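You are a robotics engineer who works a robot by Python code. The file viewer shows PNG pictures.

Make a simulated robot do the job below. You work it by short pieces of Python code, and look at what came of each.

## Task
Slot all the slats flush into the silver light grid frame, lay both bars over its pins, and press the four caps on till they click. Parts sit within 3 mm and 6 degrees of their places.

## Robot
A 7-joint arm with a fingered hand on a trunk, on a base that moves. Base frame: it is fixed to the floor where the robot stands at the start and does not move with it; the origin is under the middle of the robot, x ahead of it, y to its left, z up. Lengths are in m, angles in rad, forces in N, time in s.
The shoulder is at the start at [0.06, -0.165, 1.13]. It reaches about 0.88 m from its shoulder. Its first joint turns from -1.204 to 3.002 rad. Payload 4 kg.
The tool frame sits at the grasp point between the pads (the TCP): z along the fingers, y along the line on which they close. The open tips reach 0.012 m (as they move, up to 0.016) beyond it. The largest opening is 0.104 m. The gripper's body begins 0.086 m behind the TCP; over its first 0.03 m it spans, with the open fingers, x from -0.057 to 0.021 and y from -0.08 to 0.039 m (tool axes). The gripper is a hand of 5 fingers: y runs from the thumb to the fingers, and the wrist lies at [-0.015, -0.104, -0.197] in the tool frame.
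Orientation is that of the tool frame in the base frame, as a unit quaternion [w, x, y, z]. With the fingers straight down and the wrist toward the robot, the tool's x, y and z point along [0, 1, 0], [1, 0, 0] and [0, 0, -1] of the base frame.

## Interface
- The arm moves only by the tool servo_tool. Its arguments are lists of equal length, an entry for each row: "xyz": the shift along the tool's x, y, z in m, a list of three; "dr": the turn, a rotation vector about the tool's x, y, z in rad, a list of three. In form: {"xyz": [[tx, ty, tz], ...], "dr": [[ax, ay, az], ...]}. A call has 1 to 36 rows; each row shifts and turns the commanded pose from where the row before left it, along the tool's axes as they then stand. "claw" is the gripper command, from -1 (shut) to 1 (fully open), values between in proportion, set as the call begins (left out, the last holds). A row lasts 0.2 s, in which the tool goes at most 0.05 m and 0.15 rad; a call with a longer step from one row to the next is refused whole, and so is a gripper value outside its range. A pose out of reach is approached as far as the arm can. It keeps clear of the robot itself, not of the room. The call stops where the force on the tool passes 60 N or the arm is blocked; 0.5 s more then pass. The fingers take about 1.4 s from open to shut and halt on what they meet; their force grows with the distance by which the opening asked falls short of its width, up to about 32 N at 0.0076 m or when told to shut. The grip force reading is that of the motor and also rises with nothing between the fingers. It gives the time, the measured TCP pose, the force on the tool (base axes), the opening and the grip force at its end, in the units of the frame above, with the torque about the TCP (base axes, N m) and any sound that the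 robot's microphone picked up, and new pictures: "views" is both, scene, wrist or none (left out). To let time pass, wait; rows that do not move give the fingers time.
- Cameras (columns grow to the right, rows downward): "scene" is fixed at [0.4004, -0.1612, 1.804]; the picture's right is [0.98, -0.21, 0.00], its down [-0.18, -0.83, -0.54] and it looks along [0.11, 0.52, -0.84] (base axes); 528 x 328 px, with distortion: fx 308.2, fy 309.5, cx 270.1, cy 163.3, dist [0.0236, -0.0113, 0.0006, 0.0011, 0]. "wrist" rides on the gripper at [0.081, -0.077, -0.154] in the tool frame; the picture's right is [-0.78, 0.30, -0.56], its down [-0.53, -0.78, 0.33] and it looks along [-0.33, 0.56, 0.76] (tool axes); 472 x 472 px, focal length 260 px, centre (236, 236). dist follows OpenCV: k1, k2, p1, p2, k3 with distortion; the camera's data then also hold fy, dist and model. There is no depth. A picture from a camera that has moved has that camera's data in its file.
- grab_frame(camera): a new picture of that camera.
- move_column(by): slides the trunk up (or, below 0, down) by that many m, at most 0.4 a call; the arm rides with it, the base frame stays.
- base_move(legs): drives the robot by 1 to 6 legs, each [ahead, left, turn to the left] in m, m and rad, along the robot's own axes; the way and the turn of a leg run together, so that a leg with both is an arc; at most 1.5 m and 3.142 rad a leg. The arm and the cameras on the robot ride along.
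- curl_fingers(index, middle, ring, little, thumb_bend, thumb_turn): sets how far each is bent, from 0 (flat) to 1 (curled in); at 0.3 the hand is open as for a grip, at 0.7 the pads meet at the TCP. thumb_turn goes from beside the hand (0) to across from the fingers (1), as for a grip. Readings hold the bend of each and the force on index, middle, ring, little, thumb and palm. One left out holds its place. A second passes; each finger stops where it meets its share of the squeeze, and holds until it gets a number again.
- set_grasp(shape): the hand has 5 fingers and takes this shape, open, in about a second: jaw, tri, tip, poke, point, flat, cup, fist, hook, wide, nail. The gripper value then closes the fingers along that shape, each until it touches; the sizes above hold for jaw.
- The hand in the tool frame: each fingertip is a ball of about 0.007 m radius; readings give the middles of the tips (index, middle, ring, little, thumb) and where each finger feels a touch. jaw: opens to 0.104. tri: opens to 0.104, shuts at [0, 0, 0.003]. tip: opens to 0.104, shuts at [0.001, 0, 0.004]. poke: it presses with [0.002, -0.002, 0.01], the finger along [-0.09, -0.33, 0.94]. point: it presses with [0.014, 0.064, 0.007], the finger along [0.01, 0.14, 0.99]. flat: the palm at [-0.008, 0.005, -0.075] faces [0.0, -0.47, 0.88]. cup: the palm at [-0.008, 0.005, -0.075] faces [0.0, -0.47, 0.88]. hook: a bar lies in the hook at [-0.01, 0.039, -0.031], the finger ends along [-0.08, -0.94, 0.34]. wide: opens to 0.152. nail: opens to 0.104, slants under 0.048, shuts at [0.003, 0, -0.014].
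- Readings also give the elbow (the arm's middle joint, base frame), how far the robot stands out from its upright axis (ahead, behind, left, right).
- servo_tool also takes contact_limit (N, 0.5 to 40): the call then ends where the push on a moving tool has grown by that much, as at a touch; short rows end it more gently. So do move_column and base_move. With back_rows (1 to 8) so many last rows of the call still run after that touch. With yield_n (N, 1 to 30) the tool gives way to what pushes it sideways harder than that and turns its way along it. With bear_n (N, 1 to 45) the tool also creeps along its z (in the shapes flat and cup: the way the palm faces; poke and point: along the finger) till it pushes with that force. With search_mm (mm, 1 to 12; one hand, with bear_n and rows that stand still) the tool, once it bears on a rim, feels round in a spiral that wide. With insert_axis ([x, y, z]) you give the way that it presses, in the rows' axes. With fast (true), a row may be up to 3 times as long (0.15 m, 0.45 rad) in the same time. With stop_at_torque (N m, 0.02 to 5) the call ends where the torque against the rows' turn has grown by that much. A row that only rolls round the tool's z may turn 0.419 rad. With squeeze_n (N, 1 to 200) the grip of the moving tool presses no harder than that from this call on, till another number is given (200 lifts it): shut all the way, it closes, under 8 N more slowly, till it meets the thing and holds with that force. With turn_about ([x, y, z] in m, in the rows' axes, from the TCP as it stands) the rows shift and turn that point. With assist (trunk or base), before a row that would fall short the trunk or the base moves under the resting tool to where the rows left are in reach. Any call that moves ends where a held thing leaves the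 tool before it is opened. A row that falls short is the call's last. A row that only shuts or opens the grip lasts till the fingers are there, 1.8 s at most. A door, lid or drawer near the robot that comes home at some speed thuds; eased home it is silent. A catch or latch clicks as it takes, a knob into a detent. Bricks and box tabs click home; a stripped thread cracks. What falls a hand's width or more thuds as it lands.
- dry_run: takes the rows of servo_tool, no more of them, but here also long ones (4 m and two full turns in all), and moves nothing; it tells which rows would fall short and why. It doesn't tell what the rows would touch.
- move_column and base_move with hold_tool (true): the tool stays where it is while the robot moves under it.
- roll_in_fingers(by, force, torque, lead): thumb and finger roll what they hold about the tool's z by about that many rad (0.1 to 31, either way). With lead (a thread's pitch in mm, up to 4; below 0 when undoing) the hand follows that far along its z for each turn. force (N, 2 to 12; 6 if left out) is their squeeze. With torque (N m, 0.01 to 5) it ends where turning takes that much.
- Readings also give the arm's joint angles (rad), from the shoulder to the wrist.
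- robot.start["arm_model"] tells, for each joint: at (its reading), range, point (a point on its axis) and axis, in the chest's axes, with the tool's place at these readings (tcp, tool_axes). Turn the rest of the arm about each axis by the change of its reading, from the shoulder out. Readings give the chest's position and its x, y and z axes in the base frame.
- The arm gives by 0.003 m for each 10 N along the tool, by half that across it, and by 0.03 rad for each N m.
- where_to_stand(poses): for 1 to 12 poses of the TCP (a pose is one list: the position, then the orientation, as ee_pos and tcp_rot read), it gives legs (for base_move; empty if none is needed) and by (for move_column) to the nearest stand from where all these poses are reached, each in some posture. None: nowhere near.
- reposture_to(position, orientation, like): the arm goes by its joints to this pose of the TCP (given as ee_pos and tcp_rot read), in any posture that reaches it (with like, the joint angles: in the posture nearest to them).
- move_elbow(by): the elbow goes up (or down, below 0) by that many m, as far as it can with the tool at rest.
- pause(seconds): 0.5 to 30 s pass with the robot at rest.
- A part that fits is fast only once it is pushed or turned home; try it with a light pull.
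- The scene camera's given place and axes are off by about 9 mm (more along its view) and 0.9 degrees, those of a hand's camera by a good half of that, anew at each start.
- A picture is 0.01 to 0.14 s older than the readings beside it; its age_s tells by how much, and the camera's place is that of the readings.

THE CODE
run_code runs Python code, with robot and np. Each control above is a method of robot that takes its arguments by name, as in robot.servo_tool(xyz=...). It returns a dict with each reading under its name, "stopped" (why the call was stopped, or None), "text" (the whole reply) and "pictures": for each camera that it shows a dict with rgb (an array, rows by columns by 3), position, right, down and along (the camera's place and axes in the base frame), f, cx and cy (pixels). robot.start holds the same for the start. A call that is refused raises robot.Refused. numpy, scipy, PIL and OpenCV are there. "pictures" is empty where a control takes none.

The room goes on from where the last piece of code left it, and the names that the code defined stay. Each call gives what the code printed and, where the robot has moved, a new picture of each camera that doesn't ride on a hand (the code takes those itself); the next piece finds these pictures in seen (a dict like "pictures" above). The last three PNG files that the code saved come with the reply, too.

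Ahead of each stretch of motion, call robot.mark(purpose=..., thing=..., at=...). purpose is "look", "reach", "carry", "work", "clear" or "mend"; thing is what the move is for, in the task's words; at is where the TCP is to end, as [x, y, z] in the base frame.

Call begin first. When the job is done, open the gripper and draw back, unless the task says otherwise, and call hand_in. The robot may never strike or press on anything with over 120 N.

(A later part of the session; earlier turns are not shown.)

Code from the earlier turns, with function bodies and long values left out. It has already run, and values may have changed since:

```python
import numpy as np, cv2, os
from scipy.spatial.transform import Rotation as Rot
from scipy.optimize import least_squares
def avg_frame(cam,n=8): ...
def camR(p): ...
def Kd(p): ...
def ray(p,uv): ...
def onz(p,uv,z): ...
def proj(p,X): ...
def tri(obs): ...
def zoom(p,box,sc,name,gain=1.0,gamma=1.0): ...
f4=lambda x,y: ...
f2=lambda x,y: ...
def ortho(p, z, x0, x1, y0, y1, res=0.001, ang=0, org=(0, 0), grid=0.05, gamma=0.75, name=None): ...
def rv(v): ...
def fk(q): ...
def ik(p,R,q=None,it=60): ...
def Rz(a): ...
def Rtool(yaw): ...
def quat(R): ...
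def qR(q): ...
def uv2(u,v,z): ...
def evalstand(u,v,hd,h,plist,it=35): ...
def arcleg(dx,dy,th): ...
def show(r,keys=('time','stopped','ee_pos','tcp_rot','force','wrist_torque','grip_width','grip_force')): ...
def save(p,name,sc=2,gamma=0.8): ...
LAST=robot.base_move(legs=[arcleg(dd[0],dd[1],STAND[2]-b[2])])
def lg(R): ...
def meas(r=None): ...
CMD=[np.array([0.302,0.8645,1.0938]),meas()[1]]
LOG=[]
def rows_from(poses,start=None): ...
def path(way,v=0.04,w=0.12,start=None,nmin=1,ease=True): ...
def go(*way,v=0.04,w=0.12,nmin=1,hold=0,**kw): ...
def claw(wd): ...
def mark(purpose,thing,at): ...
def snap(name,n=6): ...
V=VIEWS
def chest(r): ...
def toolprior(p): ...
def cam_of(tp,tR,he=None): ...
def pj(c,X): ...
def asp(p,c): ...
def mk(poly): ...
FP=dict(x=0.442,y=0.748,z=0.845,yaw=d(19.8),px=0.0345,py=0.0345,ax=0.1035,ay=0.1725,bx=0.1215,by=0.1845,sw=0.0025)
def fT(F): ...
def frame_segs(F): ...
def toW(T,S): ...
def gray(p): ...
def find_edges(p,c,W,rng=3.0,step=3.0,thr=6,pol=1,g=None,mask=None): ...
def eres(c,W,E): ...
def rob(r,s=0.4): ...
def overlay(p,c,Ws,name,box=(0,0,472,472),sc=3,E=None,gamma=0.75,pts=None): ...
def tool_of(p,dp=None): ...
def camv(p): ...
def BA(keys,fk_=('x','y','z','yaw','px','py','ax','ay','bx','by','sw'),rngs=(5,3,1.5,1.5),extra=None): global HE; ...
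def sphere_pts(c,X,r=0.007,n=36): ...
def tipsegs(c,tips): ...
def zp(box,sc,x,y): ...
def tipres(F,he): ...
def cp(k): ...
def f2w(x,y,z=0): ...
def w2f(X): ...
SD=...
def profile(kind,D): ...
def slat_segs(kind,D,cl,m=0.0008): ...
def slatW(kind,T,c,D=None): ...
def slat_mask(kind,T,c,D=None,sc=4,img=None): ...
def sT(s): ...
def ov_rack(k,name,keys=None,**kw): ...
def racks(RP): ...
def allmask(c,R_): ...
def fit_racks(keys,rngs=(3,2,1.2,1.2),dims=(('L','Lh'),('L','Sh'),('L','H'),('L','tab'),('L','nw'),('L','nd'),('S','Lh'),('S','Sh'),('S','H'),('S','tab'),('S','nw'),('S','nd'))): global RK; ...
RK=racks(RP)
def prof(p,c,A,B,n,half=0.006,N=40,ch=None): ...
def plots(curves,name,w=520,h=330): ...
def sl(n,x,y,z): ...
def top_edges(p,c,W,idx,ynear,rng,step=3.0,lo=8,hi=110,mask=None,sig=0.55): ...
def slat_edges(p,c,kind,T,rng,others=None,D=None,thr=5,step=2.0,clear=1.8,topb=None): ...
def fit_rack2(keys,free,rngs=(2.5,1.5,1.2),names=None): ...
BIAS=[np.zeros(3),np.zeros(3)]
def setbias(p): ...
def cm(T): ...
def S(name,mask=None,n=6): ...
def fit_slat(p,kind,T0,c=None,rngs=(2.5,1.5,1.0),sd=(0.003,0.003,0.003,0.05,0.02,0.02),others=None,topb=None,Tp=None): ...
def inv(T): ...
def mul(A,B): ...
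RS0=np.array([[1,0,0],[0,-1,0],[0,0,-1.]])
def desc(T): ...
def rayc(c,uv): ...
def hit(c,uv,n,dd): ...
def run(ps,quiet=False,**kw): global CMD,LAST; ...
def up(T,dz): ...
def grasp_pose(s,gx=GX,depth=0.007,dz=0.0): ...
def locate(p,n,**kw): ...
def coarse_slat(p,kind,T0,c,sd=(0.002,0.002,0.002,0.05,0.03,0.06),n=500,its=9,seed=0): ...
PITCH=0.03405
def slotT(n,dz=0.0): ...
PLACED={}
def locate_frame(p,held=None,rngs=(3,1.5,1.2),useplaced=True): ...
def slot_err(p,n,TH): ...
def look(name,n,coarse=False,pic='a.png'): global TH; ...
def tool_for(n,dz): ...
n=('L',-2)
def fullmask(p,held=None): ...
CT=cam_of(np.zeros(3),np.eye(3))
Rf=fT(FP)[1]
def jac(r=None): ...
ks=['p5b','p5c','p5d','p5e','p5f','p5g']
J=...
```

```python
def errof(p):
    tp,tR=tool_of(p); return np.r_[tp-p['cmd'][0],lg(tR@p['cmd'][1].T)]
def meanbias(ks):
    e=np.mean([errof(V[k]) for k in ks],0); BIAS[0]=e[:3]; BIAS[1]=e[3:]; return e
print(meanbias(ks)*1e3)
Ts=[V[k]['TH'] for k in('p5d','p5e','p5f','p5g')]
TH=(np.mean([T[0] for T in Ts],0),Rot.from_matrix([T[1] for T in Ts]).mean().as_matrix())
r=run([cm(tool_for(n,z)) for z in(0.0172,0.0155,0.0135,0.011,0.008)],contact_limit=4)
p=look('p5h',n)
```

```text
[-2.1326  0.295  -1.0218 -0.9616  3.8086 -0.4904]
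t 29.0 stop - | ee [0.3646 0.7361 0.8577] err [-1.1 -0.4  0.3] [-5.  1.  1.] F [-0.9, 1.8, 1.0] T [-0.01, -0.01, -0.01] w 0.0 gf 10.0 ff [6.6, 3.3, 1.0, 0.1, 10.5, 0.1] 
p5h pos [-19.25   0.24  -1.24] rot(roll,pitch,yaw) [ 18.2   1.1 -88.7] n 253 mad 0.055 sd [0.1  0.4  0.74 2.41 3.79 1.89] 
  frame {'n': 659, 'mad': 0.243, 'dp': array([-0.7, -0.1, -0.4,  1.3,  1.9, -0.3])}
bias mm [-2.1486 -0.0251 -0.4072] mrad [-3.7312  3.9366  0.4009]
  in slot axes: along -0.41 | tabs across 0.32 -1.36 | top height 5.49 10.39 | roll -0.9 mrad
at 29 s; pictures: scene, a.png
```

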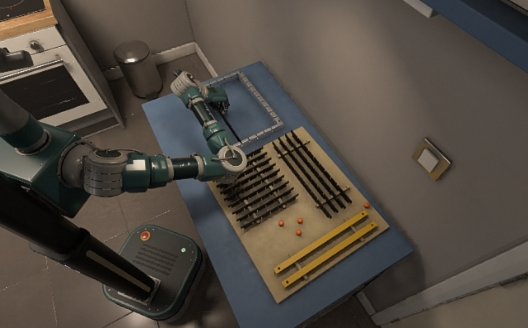

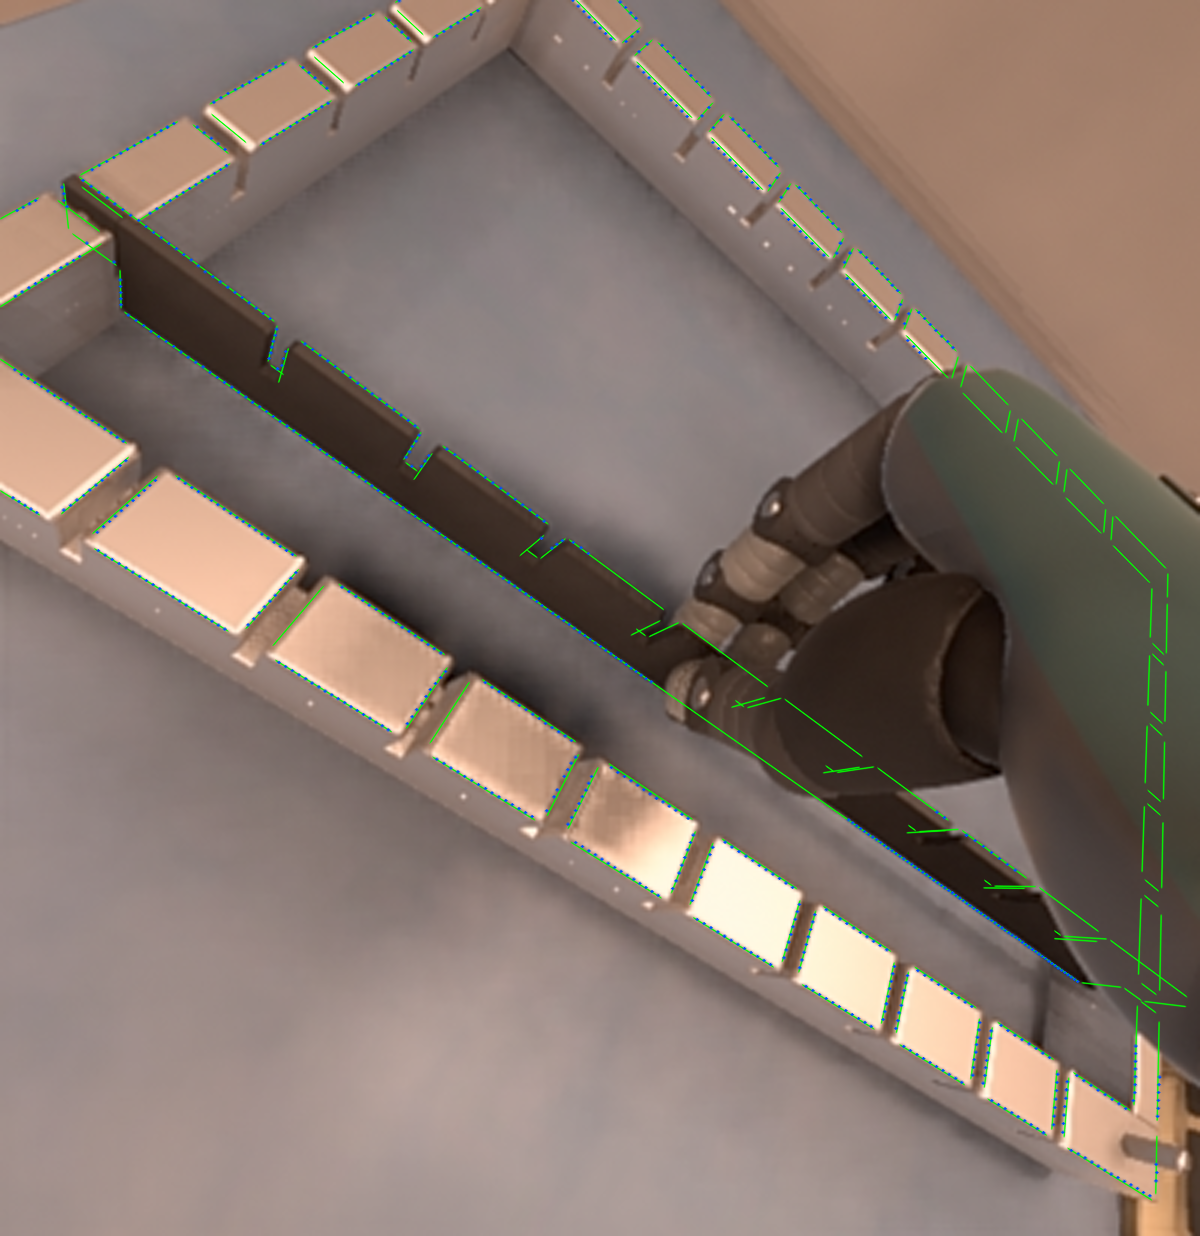

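```python
c0=(CMD[0]+Rf@np.array([0,0.0004,0]),CMD[1])
r=run([up(c0,-z) for z in(0.003,0.006,0.008,0.0095)],contact_limit=5)
p=look('p5i',n)
```

```text
t 30.1 stop - | ee [0.3656 0.7371 0.849 ] err [0.  0.2 1.1] [-5.  1. -0.] F [1.2, -0.7, 2.0] T [0.05, 0.0, 0.02] w 0.0 gf 10.3 ff [6.9, 3.3, 1.1, 0.0, 10.6, 0.1] 
p5i pos [-19.41  -0.72  -2.9 ] rot(roll,pitch,yaw) [ 18.6 -14.4 -92.1] n 254 mad 0.038 sd [0.11 0.25 0.45 2.16 2.42 1.21] 
  frame {'n': 655, 'mad': 0.223, 'dp': array([-1.3, -0.4,  0.1, -0.4,  1.1,  0.1])}
bias mm [-2.0324 -0.3844  0.3952] mrad [-4.5028  2.979  -1.447 ]
  in slot axes: along -0.19 | tabs across 0.46 0.56 | top height 0.97 0.84 | roll -0.4 mrad
at 30 s; pictures: scene, a.png
```

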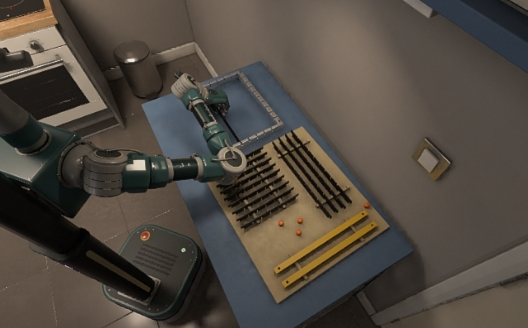

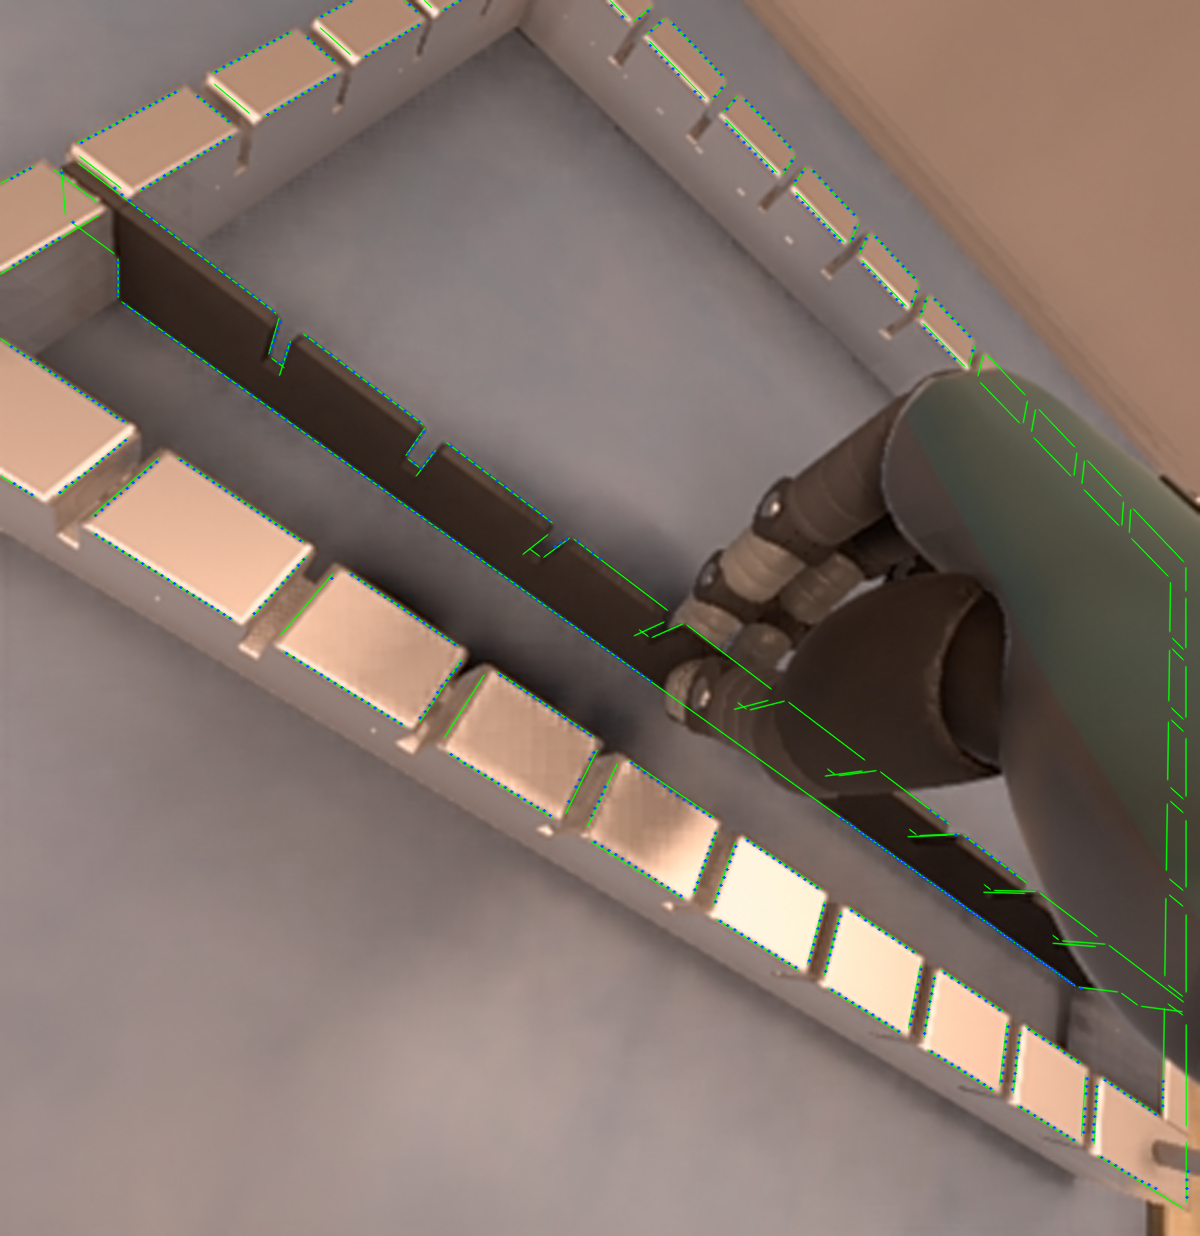

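```python
_slat_segs=slat_segs
def slat_segs(kind,D,cl,m=0.0008):
    S_=_slat_segs(kind,D,cl,m)
    if kind!='L': return S_
    near=np.sign(cl[1])*D['t']/2
    ex=[[(i*D['p']-D['nw'],near,-0.003),(i*D['p']-D['nw'],near,-D['nd']+0.001),(1,0,0)] for i in(-4,-3,-2)]
    return np.r_[S_,np.array(ex,float)]
zoom(V['p5e'],(260,310,390,410),10,'a.png',gamma=0.5,gain=1.6);
p=V['p5e']; W=slatW('L',p['TH'],CT)
for k in('p5e','p5i','p5c'):
    p=V[k]; C=[]
    for i in(-3,-2):
        T=p['TH']; A=T[0]+T[1]@np.array([i*PITCH,SD['L']['t']/2,-0.004]); B=T[0]+T[1]@np.array([i*PITCH,SD['L']['t']/2,-0.012])
        s,g=prof(p,CT,A,B,T[1][:,0],half=0.012); C.append((s*1e3,g*3,k+' notch %d'%i))
    globals().setdefault('CC',[]).extend(C)
plots(CC,'b.png'); del CC
slat_segs=_slat_segs
```

```text
at 30 s; pictures: a.png, b.png
```

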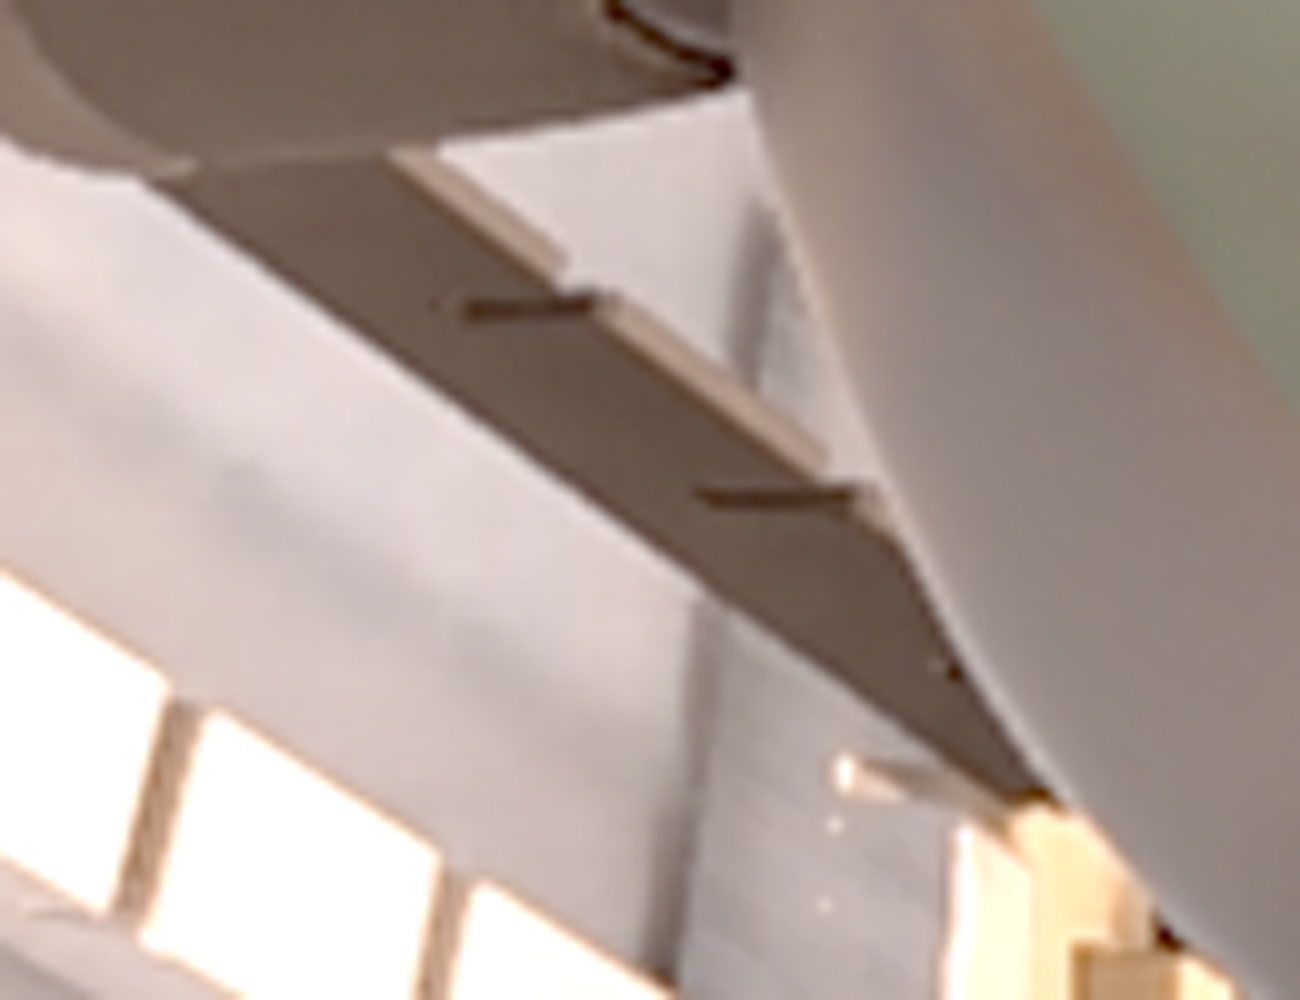

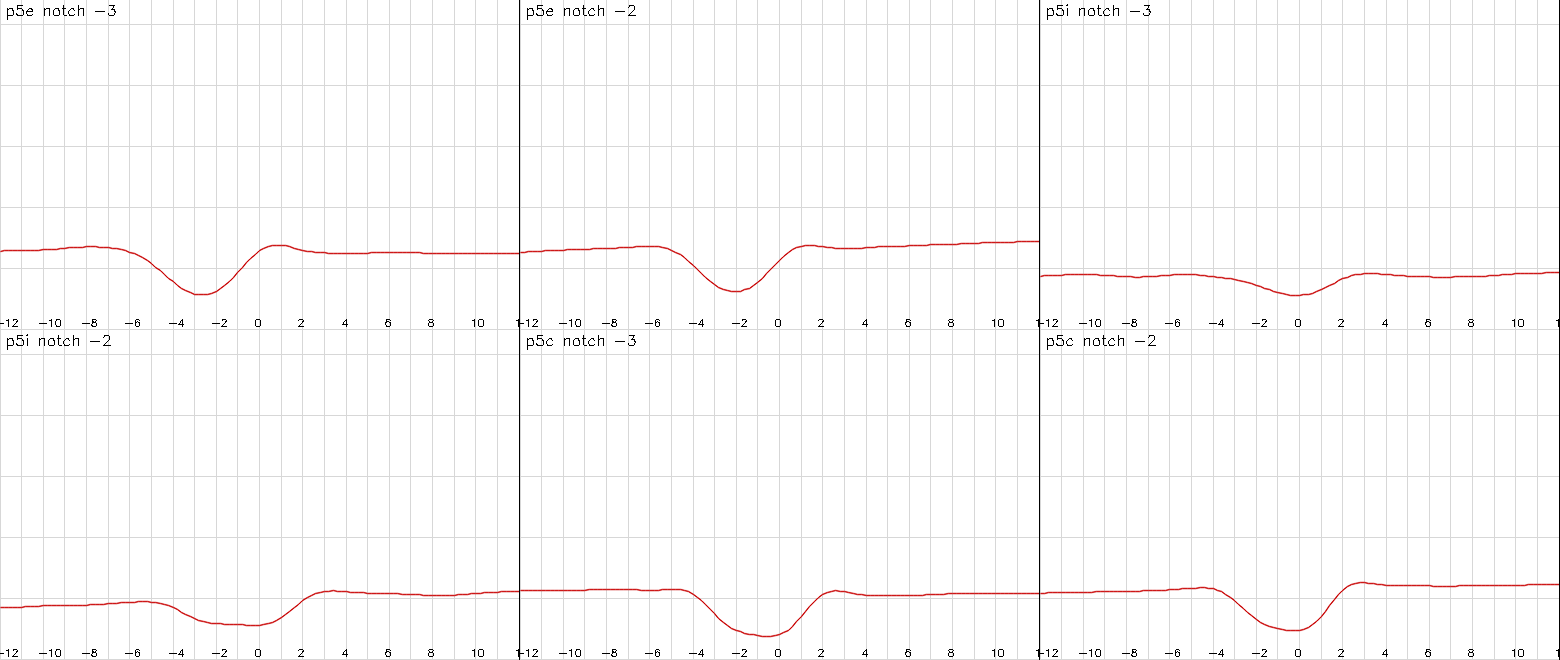

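```python
def notch_obs(p,c,kind,T,half=0.008):
    D=SD[kind]; cl=(c[0]-T[0])@T[1]; y=np.sign(cl[1])*D['t']/2; out=[]
    z0,z1=(-0.004,-0.012) if kind=='L' else (-0.018,-0.026)
    for i in (range(-4,5) if kind=='L' else range(-2,3)):
        x=i*D['p']
        if abs(x-cl[0])<1.75*abs(cl[1]): continue
        X=np.array([[x+a,y,z] for a in(-0.006,0.006) for z in(z0,z1)])@T[1].T+T[0]; q=pj(c,X)
        if q.min()<3 or q.max()>468 or p['mask'][q[:,1].astype(int),q[:,0].astype(int)].sum()>1: continue
        s,g=prof(p,c,T[0]+T[1]@np.array([x,y,z0]),T[0]+T[1]@np.array([x,y,z1]),T[1][:,0],half=half,N=10)
        base=np.interp(s,[s[5],s[-6]],[g[:10].mean(),g[-10:].mean()]); k=base-g; j=k.argmax()
        if k[j]<3.5 or abs(s[j])>0.0048 or abs(g[:10].mean()-g[-10:].mean())>2.5*k[j]: continue
        w=np.clip(k-0.4*k[j],0,None)*(abs(s-s[j])<0.004); o=(w*s).sum()/w.sum()
        out.append((x+0.0004*np.sign(x-cl[0]),y,z0,z1,*pj(c,T[0]+T[1]@np.array([x+o,y,(z0+z1)/2]))[0]))
    return np.array(out).reshape(-1,6)
def nres(c,T,N):
    if len(N)==0: return np.zeros(0)
    A=pj(c,N[:,[0,1,2]]@T[1].T+T[0]); B=pj(c,N[:,[0,1,3]]@T[1].T+T[0]); t=B-A; t/=np.linalg.norm(t,axis=1,keepdims=True)
    return (N[:,4]-A[:,0])*-t[:,1]+(N[:,5]-A[:,1])*t[:,0]
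def fit_slat(p,kind,T0,c=None,rngs=(2.5,1.5,1.0),sd=(0.003,0.003,0.003,0.05,0.02,0.02),others=None,topb=None,Tp=None):
    c=c or camv(p); Tp=Tp or T0; x=np.r_[(T0[0]-Tp[0])@Tp[1],lg(Tp[1].T@T0[1])]; mkT=lambda x:(Tp[0]+Tp[1]@x[:3],Tp[1]@rv(x[3:]))
    for rng in rngs:
        E=slat_edges(p,c,kind,mkT(x),rng,others=others,topb=topb); N=notch_obs(p,c,kind,mkT(x))
        f=lambda x:np.r_[rob(eres(c,slatW(kind,mkT(x),c),E),rng/4)/0.4,rob(nres(c,mkT(x),N),1.0)/0.12,x/np.array(sd)]
        s=least_squares(f,x,x_scale=1e-3,max_nfev=30); x=s.x
    e=eres(c,slatW(kind,mkT(x),c),E); sdv=np.sqrt(np.diag(np.linalg.inv(s.jac.T@s.jac)))
    return mkT(x),E,dict(n=(len(E),len(N)),mad=round(float(np.median(abs(e))),3),d=np.round(x*1e3,2),sd=np.round(sdv*1e3,2))
for k in('p5c','p5d','p5e','p5f','p5g','p5h','p5i'):
    p=V[k]; T,E,info=fit_slat(p,'L',p['TH'],c=CT,sd=(0.002,0.002,0.002,0.03,0.02,0.02)); print(k,desc(T),info['n'],info['mad'],info['sd']); slot_err(p,n,T)
```

```text
p5c pos [-17.81  -0.89  -3.63] rot(roll,pitch,yaw) [  86.2   11.  -194.8] (311, 0) 0.075 [0.08 0.09 0.13 1.91 0.95 0.56]
  in slot axes: along -0.32 | tabs across -5.46 2.90 | top height 33.35 32.78 | roll 1.2 mrad
p5d pos [-19.58  -1.1   -3.24] rot(roll,pitch,yaw) [ 17.2  -6.6 -95.5] (286, 2) 0.068 [0.08 0.06 0.12 1.77 1.29 0.6 ]
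  in slot axes: along -1.54 | tabs across 3.68 -3.72 | top height 37.35 34.40 | roll -48.3 mrad
p5e pos [-19.45  -1.    -3.19] rot(roll,pitch,yaw) [ 19.7  -5.3 -97.1] (287, 2) 0.055 [0.1  0.06 0.12 1.75 1.39 0.66]
  in slot axes: along -0.13 | tabs across -1.65 0.26 | top height 34.78 35.68 | roll 1.1 mrad
p5f pos [-19.21  -0.97  -3.25] rot(roll,pitch,yaw) [ 18.7   2.4 -95.4] (279, 2) 0.06 [0.1  0.06 0.13 1.74 1.45 0.69]
  in slot axes: along -0.57 | tabs across 1.64 2.11 | top height 22.28 29.38 | roll -1.8 mrad
p5g pos [-19.15  -0.91  -3.15] rot(roll,pitch,yaw) [ 17.7  -2.9 -97.1] (279, 2) 0.058 [0.11 0.06 0.12 1.8  1.5  0.72]
  in slot axes: along -0.37 | tabs across -1.95 2.79 | top height 18.38 18.23 | roll 0.1 mrad
p5h pos [-19.    -0.86  -3.43] rot(roll,pitch,yaw) [ 15.4  12.7 -94.2] (255, 2) 0.055 [0.12 0.07 0.13 1.92 1.71 0.81]
  in slot axes: along -0.58 | tabs across 0.44 0.73 | top height 5.69 14.53 | roll -4.3 mrad
p5i pos [-19.63  -0.83  -3.02] rot(roll,pitch,yaw) [ 17.4 -16.3 -91.1] (253, 2) 0.035 [0.11 0.07 0.13 1.89 1.63 0.79]
  in slot axes: along -0.35 | tabs across 0.71 0.45 | top height 1.44 0.60 | roll -1.6 mrad
at 30 s; pictures: none, as the robot has not moved
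```

```python
PLACED[('L',-2)]=slotT(('L',-2))
GREL=(np.array([-0.0194,-0.0020,-0.0032]),RS0@rv([0.018,0,-0.092]))
def rack_tool(name,dz=0.0):
    T=sT(np.r_[RK[name][:4],0,0]); return up(mul(T,inv(GREL)),dz)
def mix(A,B,t,dz=0.0,tr=None): return (1-t)*A[0]+t*B[0]+[0,0,dz],rv((t if tr is None else tr)*lg(B[1]@A[1].T))@A[1]
BR=[np.array([-0.0011,0.0010,0.0003]),np.array([-0.003,-0.001,0.001])]   # offset at the long rack
BF=[BIAS[0].copy(),BIAS[1].copy()]
def useb(B): BIAS[0]=B[0].copy(); BIAS[1]=B[1].copy()
def release_to_rack(name,label,opening=0.0115,lift=0.018,B=None):
    c0=(CMD[0].copy(),CMD[1].copy())
    mark('clear','slat, seated',c0[0]+[0,0,lift])
    run([c0],claw=claw(opening),quiet=True)
    useb(B or BR); G=cm(rack_tool(name,0.017)); mark('reach',label,rack_tool(name)[0])
    a=up(c0,lift); hz=max(a[0][2],G[0][2])+0.022
    m1=mix(a,G,0.2); m1[0][2]=hz; m2=mix(a,G,0.88,tr=1); m2[0][2]=hz-0.006
    go(a,m1,m2,G,v=0.045)
    p=S('h'+name); T,E=locate(p,name); return p,T,E
p,T,E=release_to_rack('L4','second long slat')
print('want',desc(mul(inv(rack_tool('L4',0.017)),sT(np.r_[RK['L4'][:4],0,0]))))
overlay(p,CT,[slatW('L',T,CT)],'a.png',E=E,box=(0,100,380,400),sc=3); print(LAST['fingertips'],LAST['joint angles'])
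```

```text
t 34.6 stop - | ee [0.6878 0.4167 0.8729] err [-0.9 -1.4  0.7] [ 2.  5. -3.] F [0.2, -0.4, -0.3] T [0.02, -0.02, 0.01] w 0.0132 gf 0.1 ff [0.0, 0.0, 0.0, 0.0, 0.1, 0.0] 
L4 pos [-17.53  -1.07  13.85] rot(roll,pitch,yaw) [  9.7   9.1 -89.2] {'n': (260, 2), 'mad': 0.038, 'd': array([ 0.21,  0.44,  0.57,  9.35,  0.93, -1.47]), 'sd': array([0.07, 0.06, 0.13, 1.72, 1.12, 0.46])}
want pos [-19.39  -2.31  13.8 ] rot(roll,pitch,yaw) [ 18.  -0. -92.]
[[0.0051, 0.013, 0.004], [-0.0125, 0.0132, 0.0036], [-0.028, 0.0131, 0.0008], [-0.0418, 0.0149, -0.0132], [-0.0006, -0.0131, 0.0029]] [0.463, 1.693, -0.77, 1.443, 1.374, -0.682, 0.571]
at 35 s; pictures: scene, a.png
```

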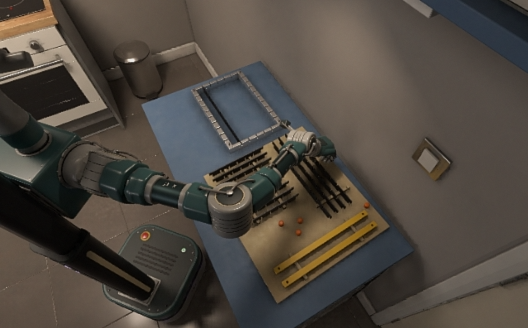

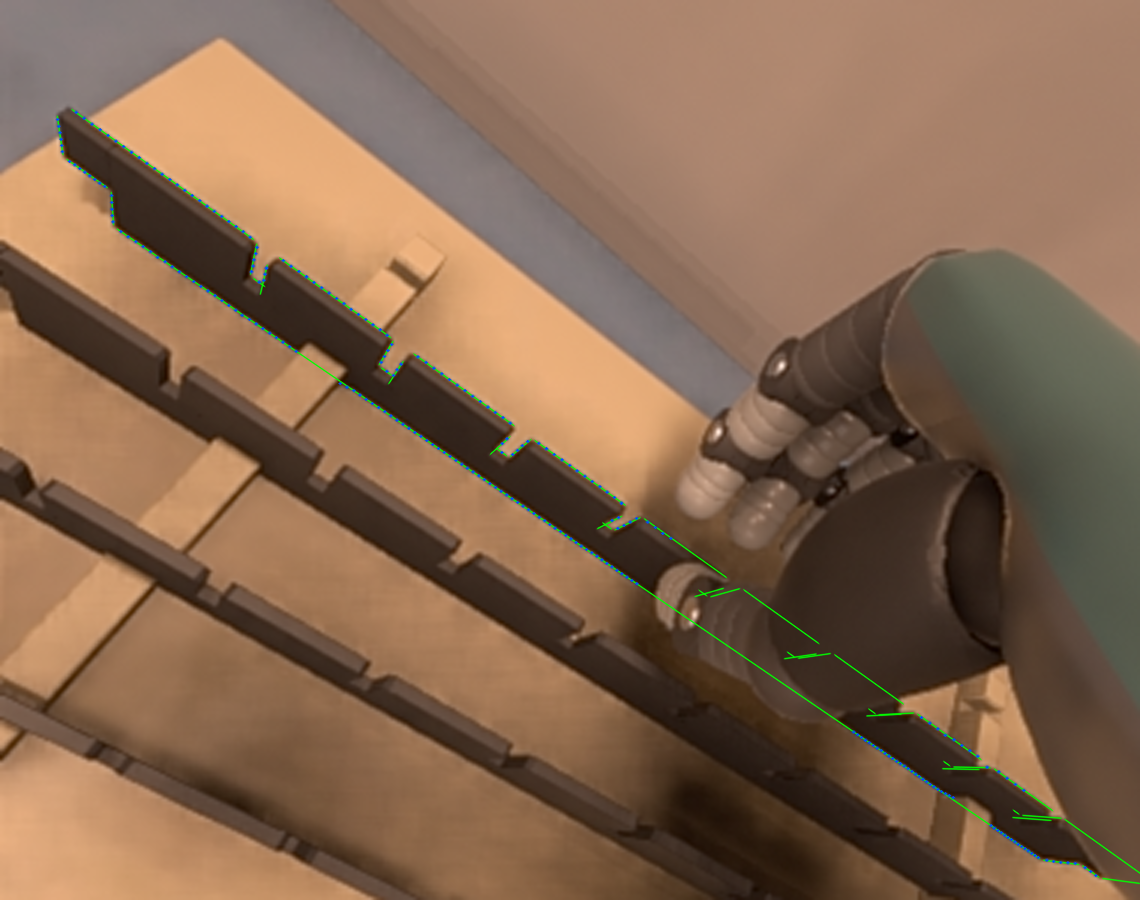

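```python
GREL=(np.array([-0.0194,-0.0014,-0.0032]),RS0@rv([0.018,0,-0.092]))
def grab(name,T,label,sq=10,half=0.6):
    """T: the slat in the tool frame now"""
    Tt=(T[0],T[1]@rv([-lg(GREL[1].T@T[1])[0],0,0]))      # leave the slat's lean out of it
    D=mul(Tt,inv(GREL)); D=(D[0],rv(half*lg(D[1]))); G=mul(tuple(CMD),D)
    mark('reach',label,G[0]+BIAS[0])
    r=run([up(G,0.011),up(G,0.005),G],contact_limit=6)
    if r['stopped']: return False
    r=run([tuple(CMD)],claw=-1,squeeze_n=sq); return True
OFFY=0.0004; OFFZ=0.0009
def aim(n,hp,hm=None,al=0.0,ac=0.0):
    """tool pose for the held slat with its +x end's top at hp and its -x end's at hm over the frame's top"""
    hm=hp if hm is None else hm; L=SD[n[0]]['Sh']+0.005; th=(hm-hp)/(2*L); Rl=rv([0,th,0]); piv=np.array([0,0,-0.022])
    loc=(np.array([al,OFFY+ac,(hp+hm)/2+OFFZ])+piv-Rl@piv,Rl)
    return mul(mul(slotT(n),loc),inv(TH))
def carry(name,n,label,hp=0.034,hm=0.039,B=None):
    global TH
    del RK[name]; TH=THN; c0=(CMD[0].copy(),CMD[1].copy()); useb(B or BF); Tc=cm(aim(n,hp,hm))
    mark('carry',label,aim(n,0)[0])
    a=up(c0,0.014); b=up(c0,0.040); hz=c0[0][2]+0.054
    m1=mix(b,Tc,0.2); m1[0][2]=hz; m2=mix(b,Tc,0.88,tr=1); m2[0][2]=hz
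    ps=[up(c0,0.006),a]+path([b,m1,m2,Tc],v=0.045,start=a)
    run(ps)
THN=(np.array([-0.0194,-0.001,-0.0032]),RS0@rv([0.018,0,-0.095]))
n=('L',-1)
if grab('L4',T,'second long slat'):
    carry('L4',n,'second long slat'); p=look('p4a',n,coarse=True)
```

```text
t 35.7 stop - | ee [0.6876 0.4195 0.8542] err [-0.8 -0.6 -0.8] [-1.  1. -4.] F [0.1, 0.9, -0.8] T [0.0, 0.02, 0.0] w 0.0132 gf 0.2 ff [0.0, 0.0, 0.0, 0.1, 0.0, 0.0] 
t 36.8 stop - | ee [0.6876 0.4197 0.8544] err [-0.8 -0.4 -0.6] [-4.  0. -4.] F [-0.4, -0.2, 1.3] T [0.01, -0.02, 0.04] w 0.0002 gf 10.1 ff [3.8, 0.4, 1.9, 0.0, 5.9, 0.0] 
t 40.5 stop - | ee [0.3962 0.7494 0.8833] err [-1.6  0.4 -0.8] [-0.  2.  2.] F [0.9, 0.0, -0.4] T [0.02, 0.0, 0.0] w 0.0002 gf 10.2 ff [6.3, 1.0, 1.7, 0.0, 8.9, 0.0] 
p4a pos [-19.31  -1.88  -3.44] rot(roll,pitch,yaw) [  40.3   -7.2 -113.4] n (286, 1) mad 0.056 sd [0.1  0.07 0.13 1.77 1.3  0.67] 
  frame {'n': 600, 'mad': 0.218, 'dp': array([ 0. ,  0.4, -0.1, -0.3,  0. ,  0.2])}
bias mm [-1.9883  1.1313 -0.3246] mrad [-1.0336  3.3034  0.2781]
  in slot axes: along 1.59 | tabs across -1.87 3.94 | top height 35.99 37.68 | roll 21.6 mrad
at 41 s; pictures: scene, a.png
```

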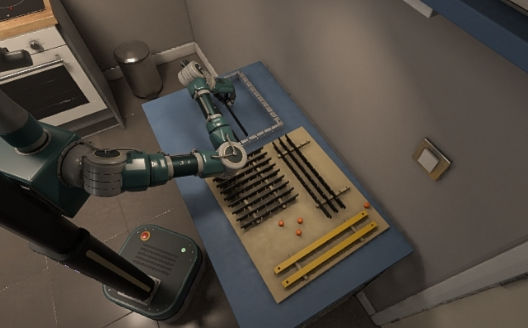

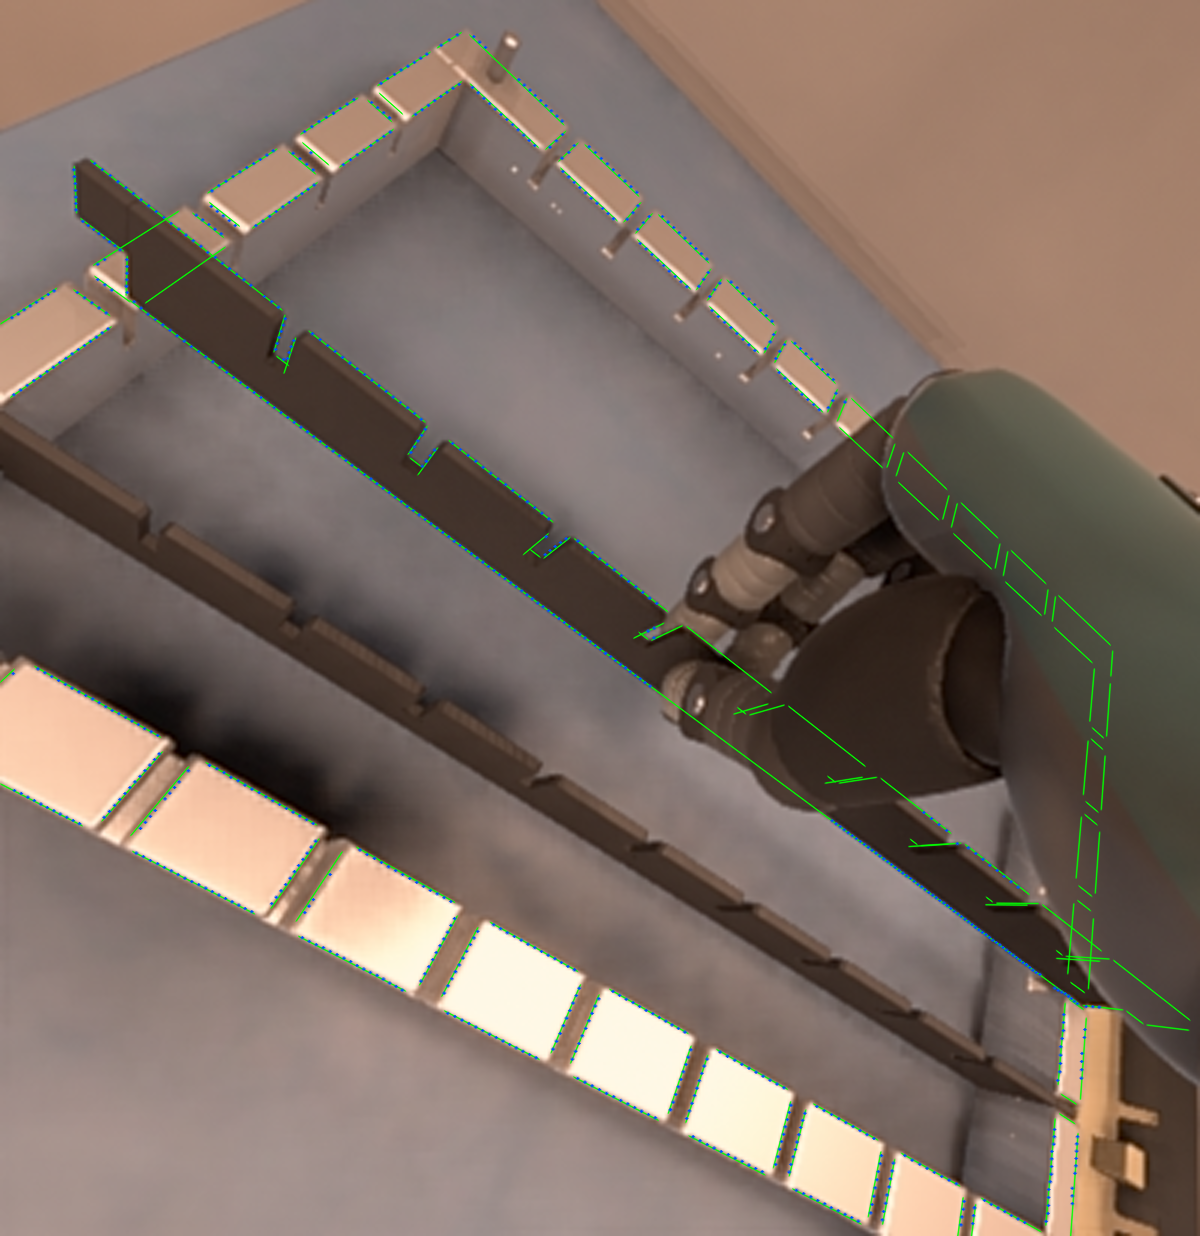

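```python
def updb(B,p,w=0.4):
    e=errof(p); B[0]=(1-w)*B[0]+w*e[:3]; B[1]=(1-w)*B[1]+w*e[3:]; useb(B)
def seq(n,steps,**kw): return run([cm(aim(n,hp*1e-3,hm*1e-3,al*1e-3)) for hp,hm,al in steps],**kw)
IN1=[(33.5,38.5,-0.4),(30,35,-0.4),(27,32,-0.4),(25.5,30.5,0.4),(22,27,0.4),(18.5,23.5,0)]
IN2=[(17,22,-0.2),(14.5,19.5,-0.3),(12,17,-0.3),(10.5,15.5,0.35),(7.5,12,0.35),(4,6.5,0.1),(1,2,0),(-1.2,-1.2,0)]
updb(BF,p,0.5)
r=seq(n,IN1,contact_limit=5)
p=look('p4b',n)
```

```text
t 42.2 stop - | ee [0.3968 0.7496 0.8688] err [-1.6  1.2  0.2] [4. 6. 0.] F [0.3, 1.5, -0.9] T [0.0, -0.03, -0.01] w 0.0002 gf 10.0 ff [6.8, 0.9, 1.7, 0.0, 9.3, 0.0] 
p4b pos [-19.31  -2.51  -5.75] rot(roll,pitch,yaw) [  54.5   37.4 -155.3] n (132, 1) mad 0.324 sd [0.12 0.08 0.18 3.68 2.11 0.79] 
  frame {'n': 573, 'mad': 0.245, 'dp': array([ 0.2, -0.4, -0.7,  0.1,  1.3,  0.7])}
bias mm [-1.6083  0.5644 -0.6195] mrad [3.5249 7.1051 0.8384]
  in slot axes: along -1.25 | tabs across -6.34 8.02 | top height 14.38 32.44 | roll 12.9 mrad
at 42 s; pictures: scene, a.png
```

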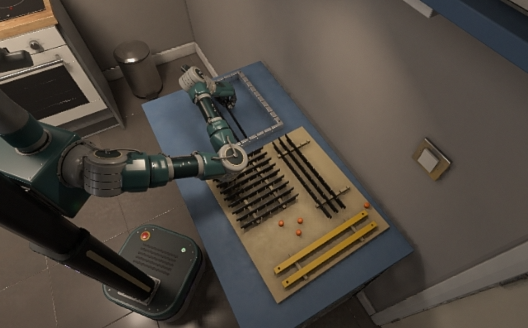

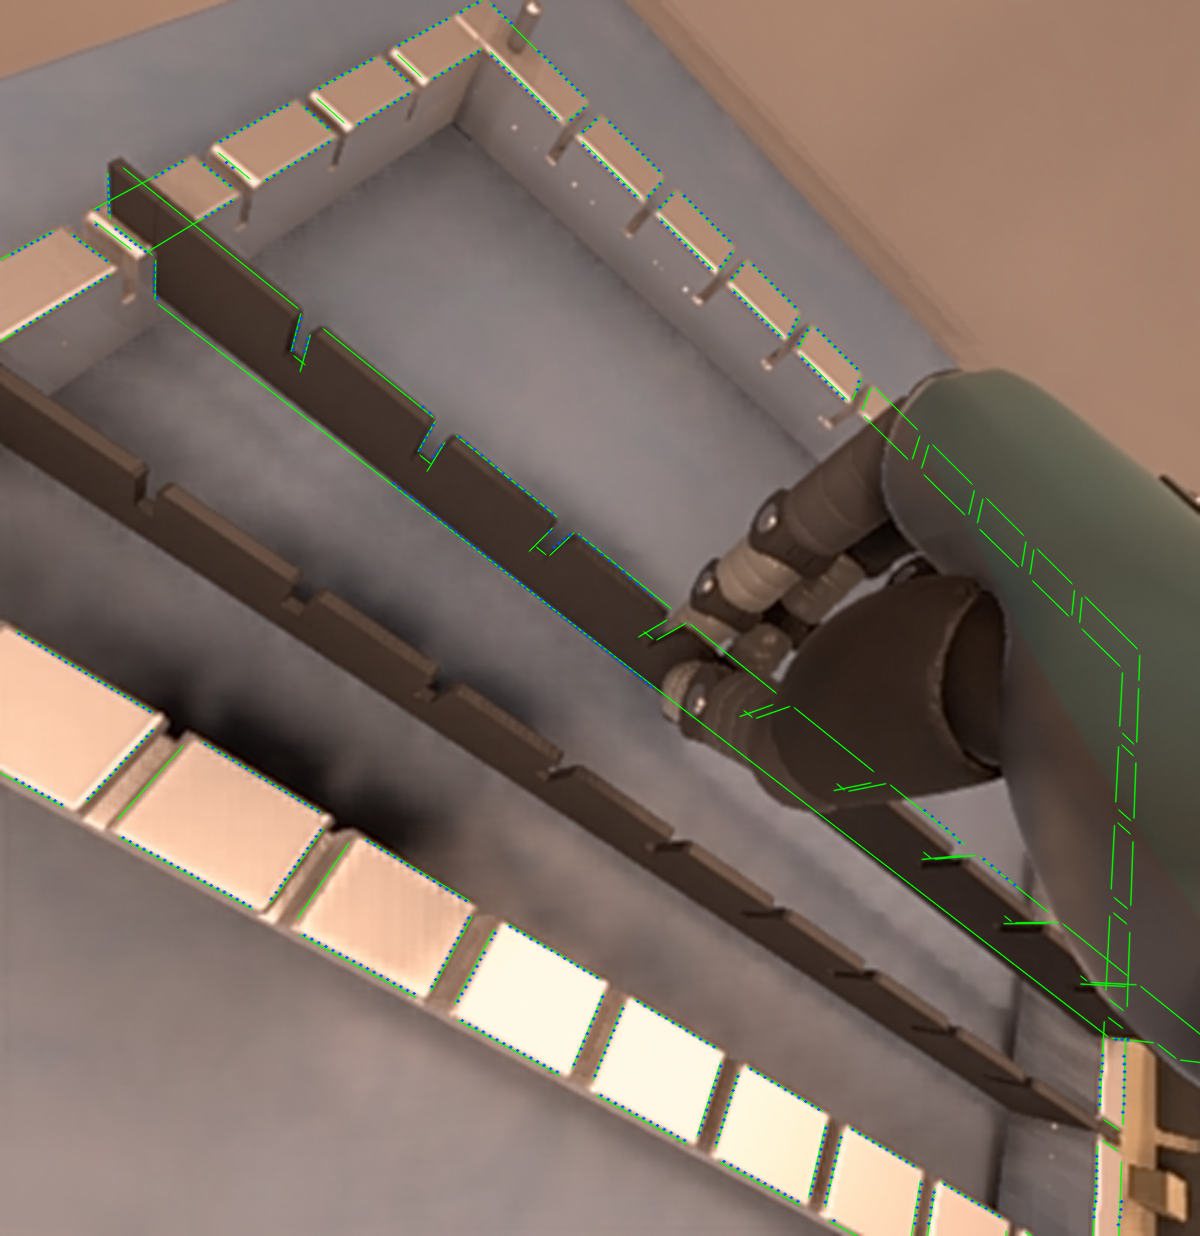

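```python
p=look('p4b',n,coarse=True)
for c_,R_,r in LOG[-3:]: print(r['time'],r['finger forces'],r['fingertips'],r.get('touch'))
zoom(p,(300,300,400,400),10,'b.png',gamma=0.6);
```

```text
p4b pos [-19.27  -2.84  -4.23] rot(roll,pitch,yaw) [  40.8   18.1 -157.7] n (289, 1) mad 0.055 sd [0.12 0.07 0.12 1.82 1.29 0.68] 
  frame {'n': 580, 'mad': 0.244, 'dp': array([ 0.2, -0.4, -0.7,  0.2,  1.2,  0.6])}
bias mm [-1.5996  0.5534 -0.605 ] mrad [3.6448 7.0445 0.7333]
  in slot axes: along -0.68 | tabs across -6.67 8.50 | top height 16.42 27.34 | roll 0.3 mrad
36.8 [3.8, 0.4, 1.9, 0.0, 5.9, 0.0] [[0.0062, 0.0059, 0.0039], [-0.0105, 0.0057, 0.003], [-0.0283, 0.0029, 0.0006], [-0.0428, 0.0031, -0.012], [0.0002, -0.0086, 0.0029]] [[0.0067, 0.001, 0.0042], [-0.0097, -0.0007, 0.0032], [-0.0284, -0.0024, 0.0009], None, [0.0001, -0.0026, 0.0035]]
40.5 [6.3, 1.0, 1.7, 0.0, 8.9, 0.0] [[0.0065, 0.0058, 0.0049], [-0.0108, 0.0057, 0.0031], [-0.0274, 0.0029, 0.001], [-0.0428, 0.0031, -0.012], [0.0002, -0.0086, 0.0029]] [[0.0073, 0.0013, 0.005], [-0.0109, -0.0009, 0.0028], [-0.0264, -0.0027, 0.0002], None, [0.0007, -0.0034, 0.0027]]
42.2 [6.8, 0.9, 1.7, 0.0, 9.3, 0.0] [[0.0062, 0.0055, 0.005], [-0.0108, 0.0057, 0.0031], [-0.0283, 0.001, 0.0005], [-0.0428, 0.0031, -0.012], [0.0002, -0.0086, 0.0029]] [[0.0065, 0.0013, 0.0041], [-0.0099, -0.0015, 0.003], [-0.0263, -0.0036, 0.0005], None, [0.0008, -0.0036, 0.0037]]
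at 42 s; pictures: a.png, b.png
```

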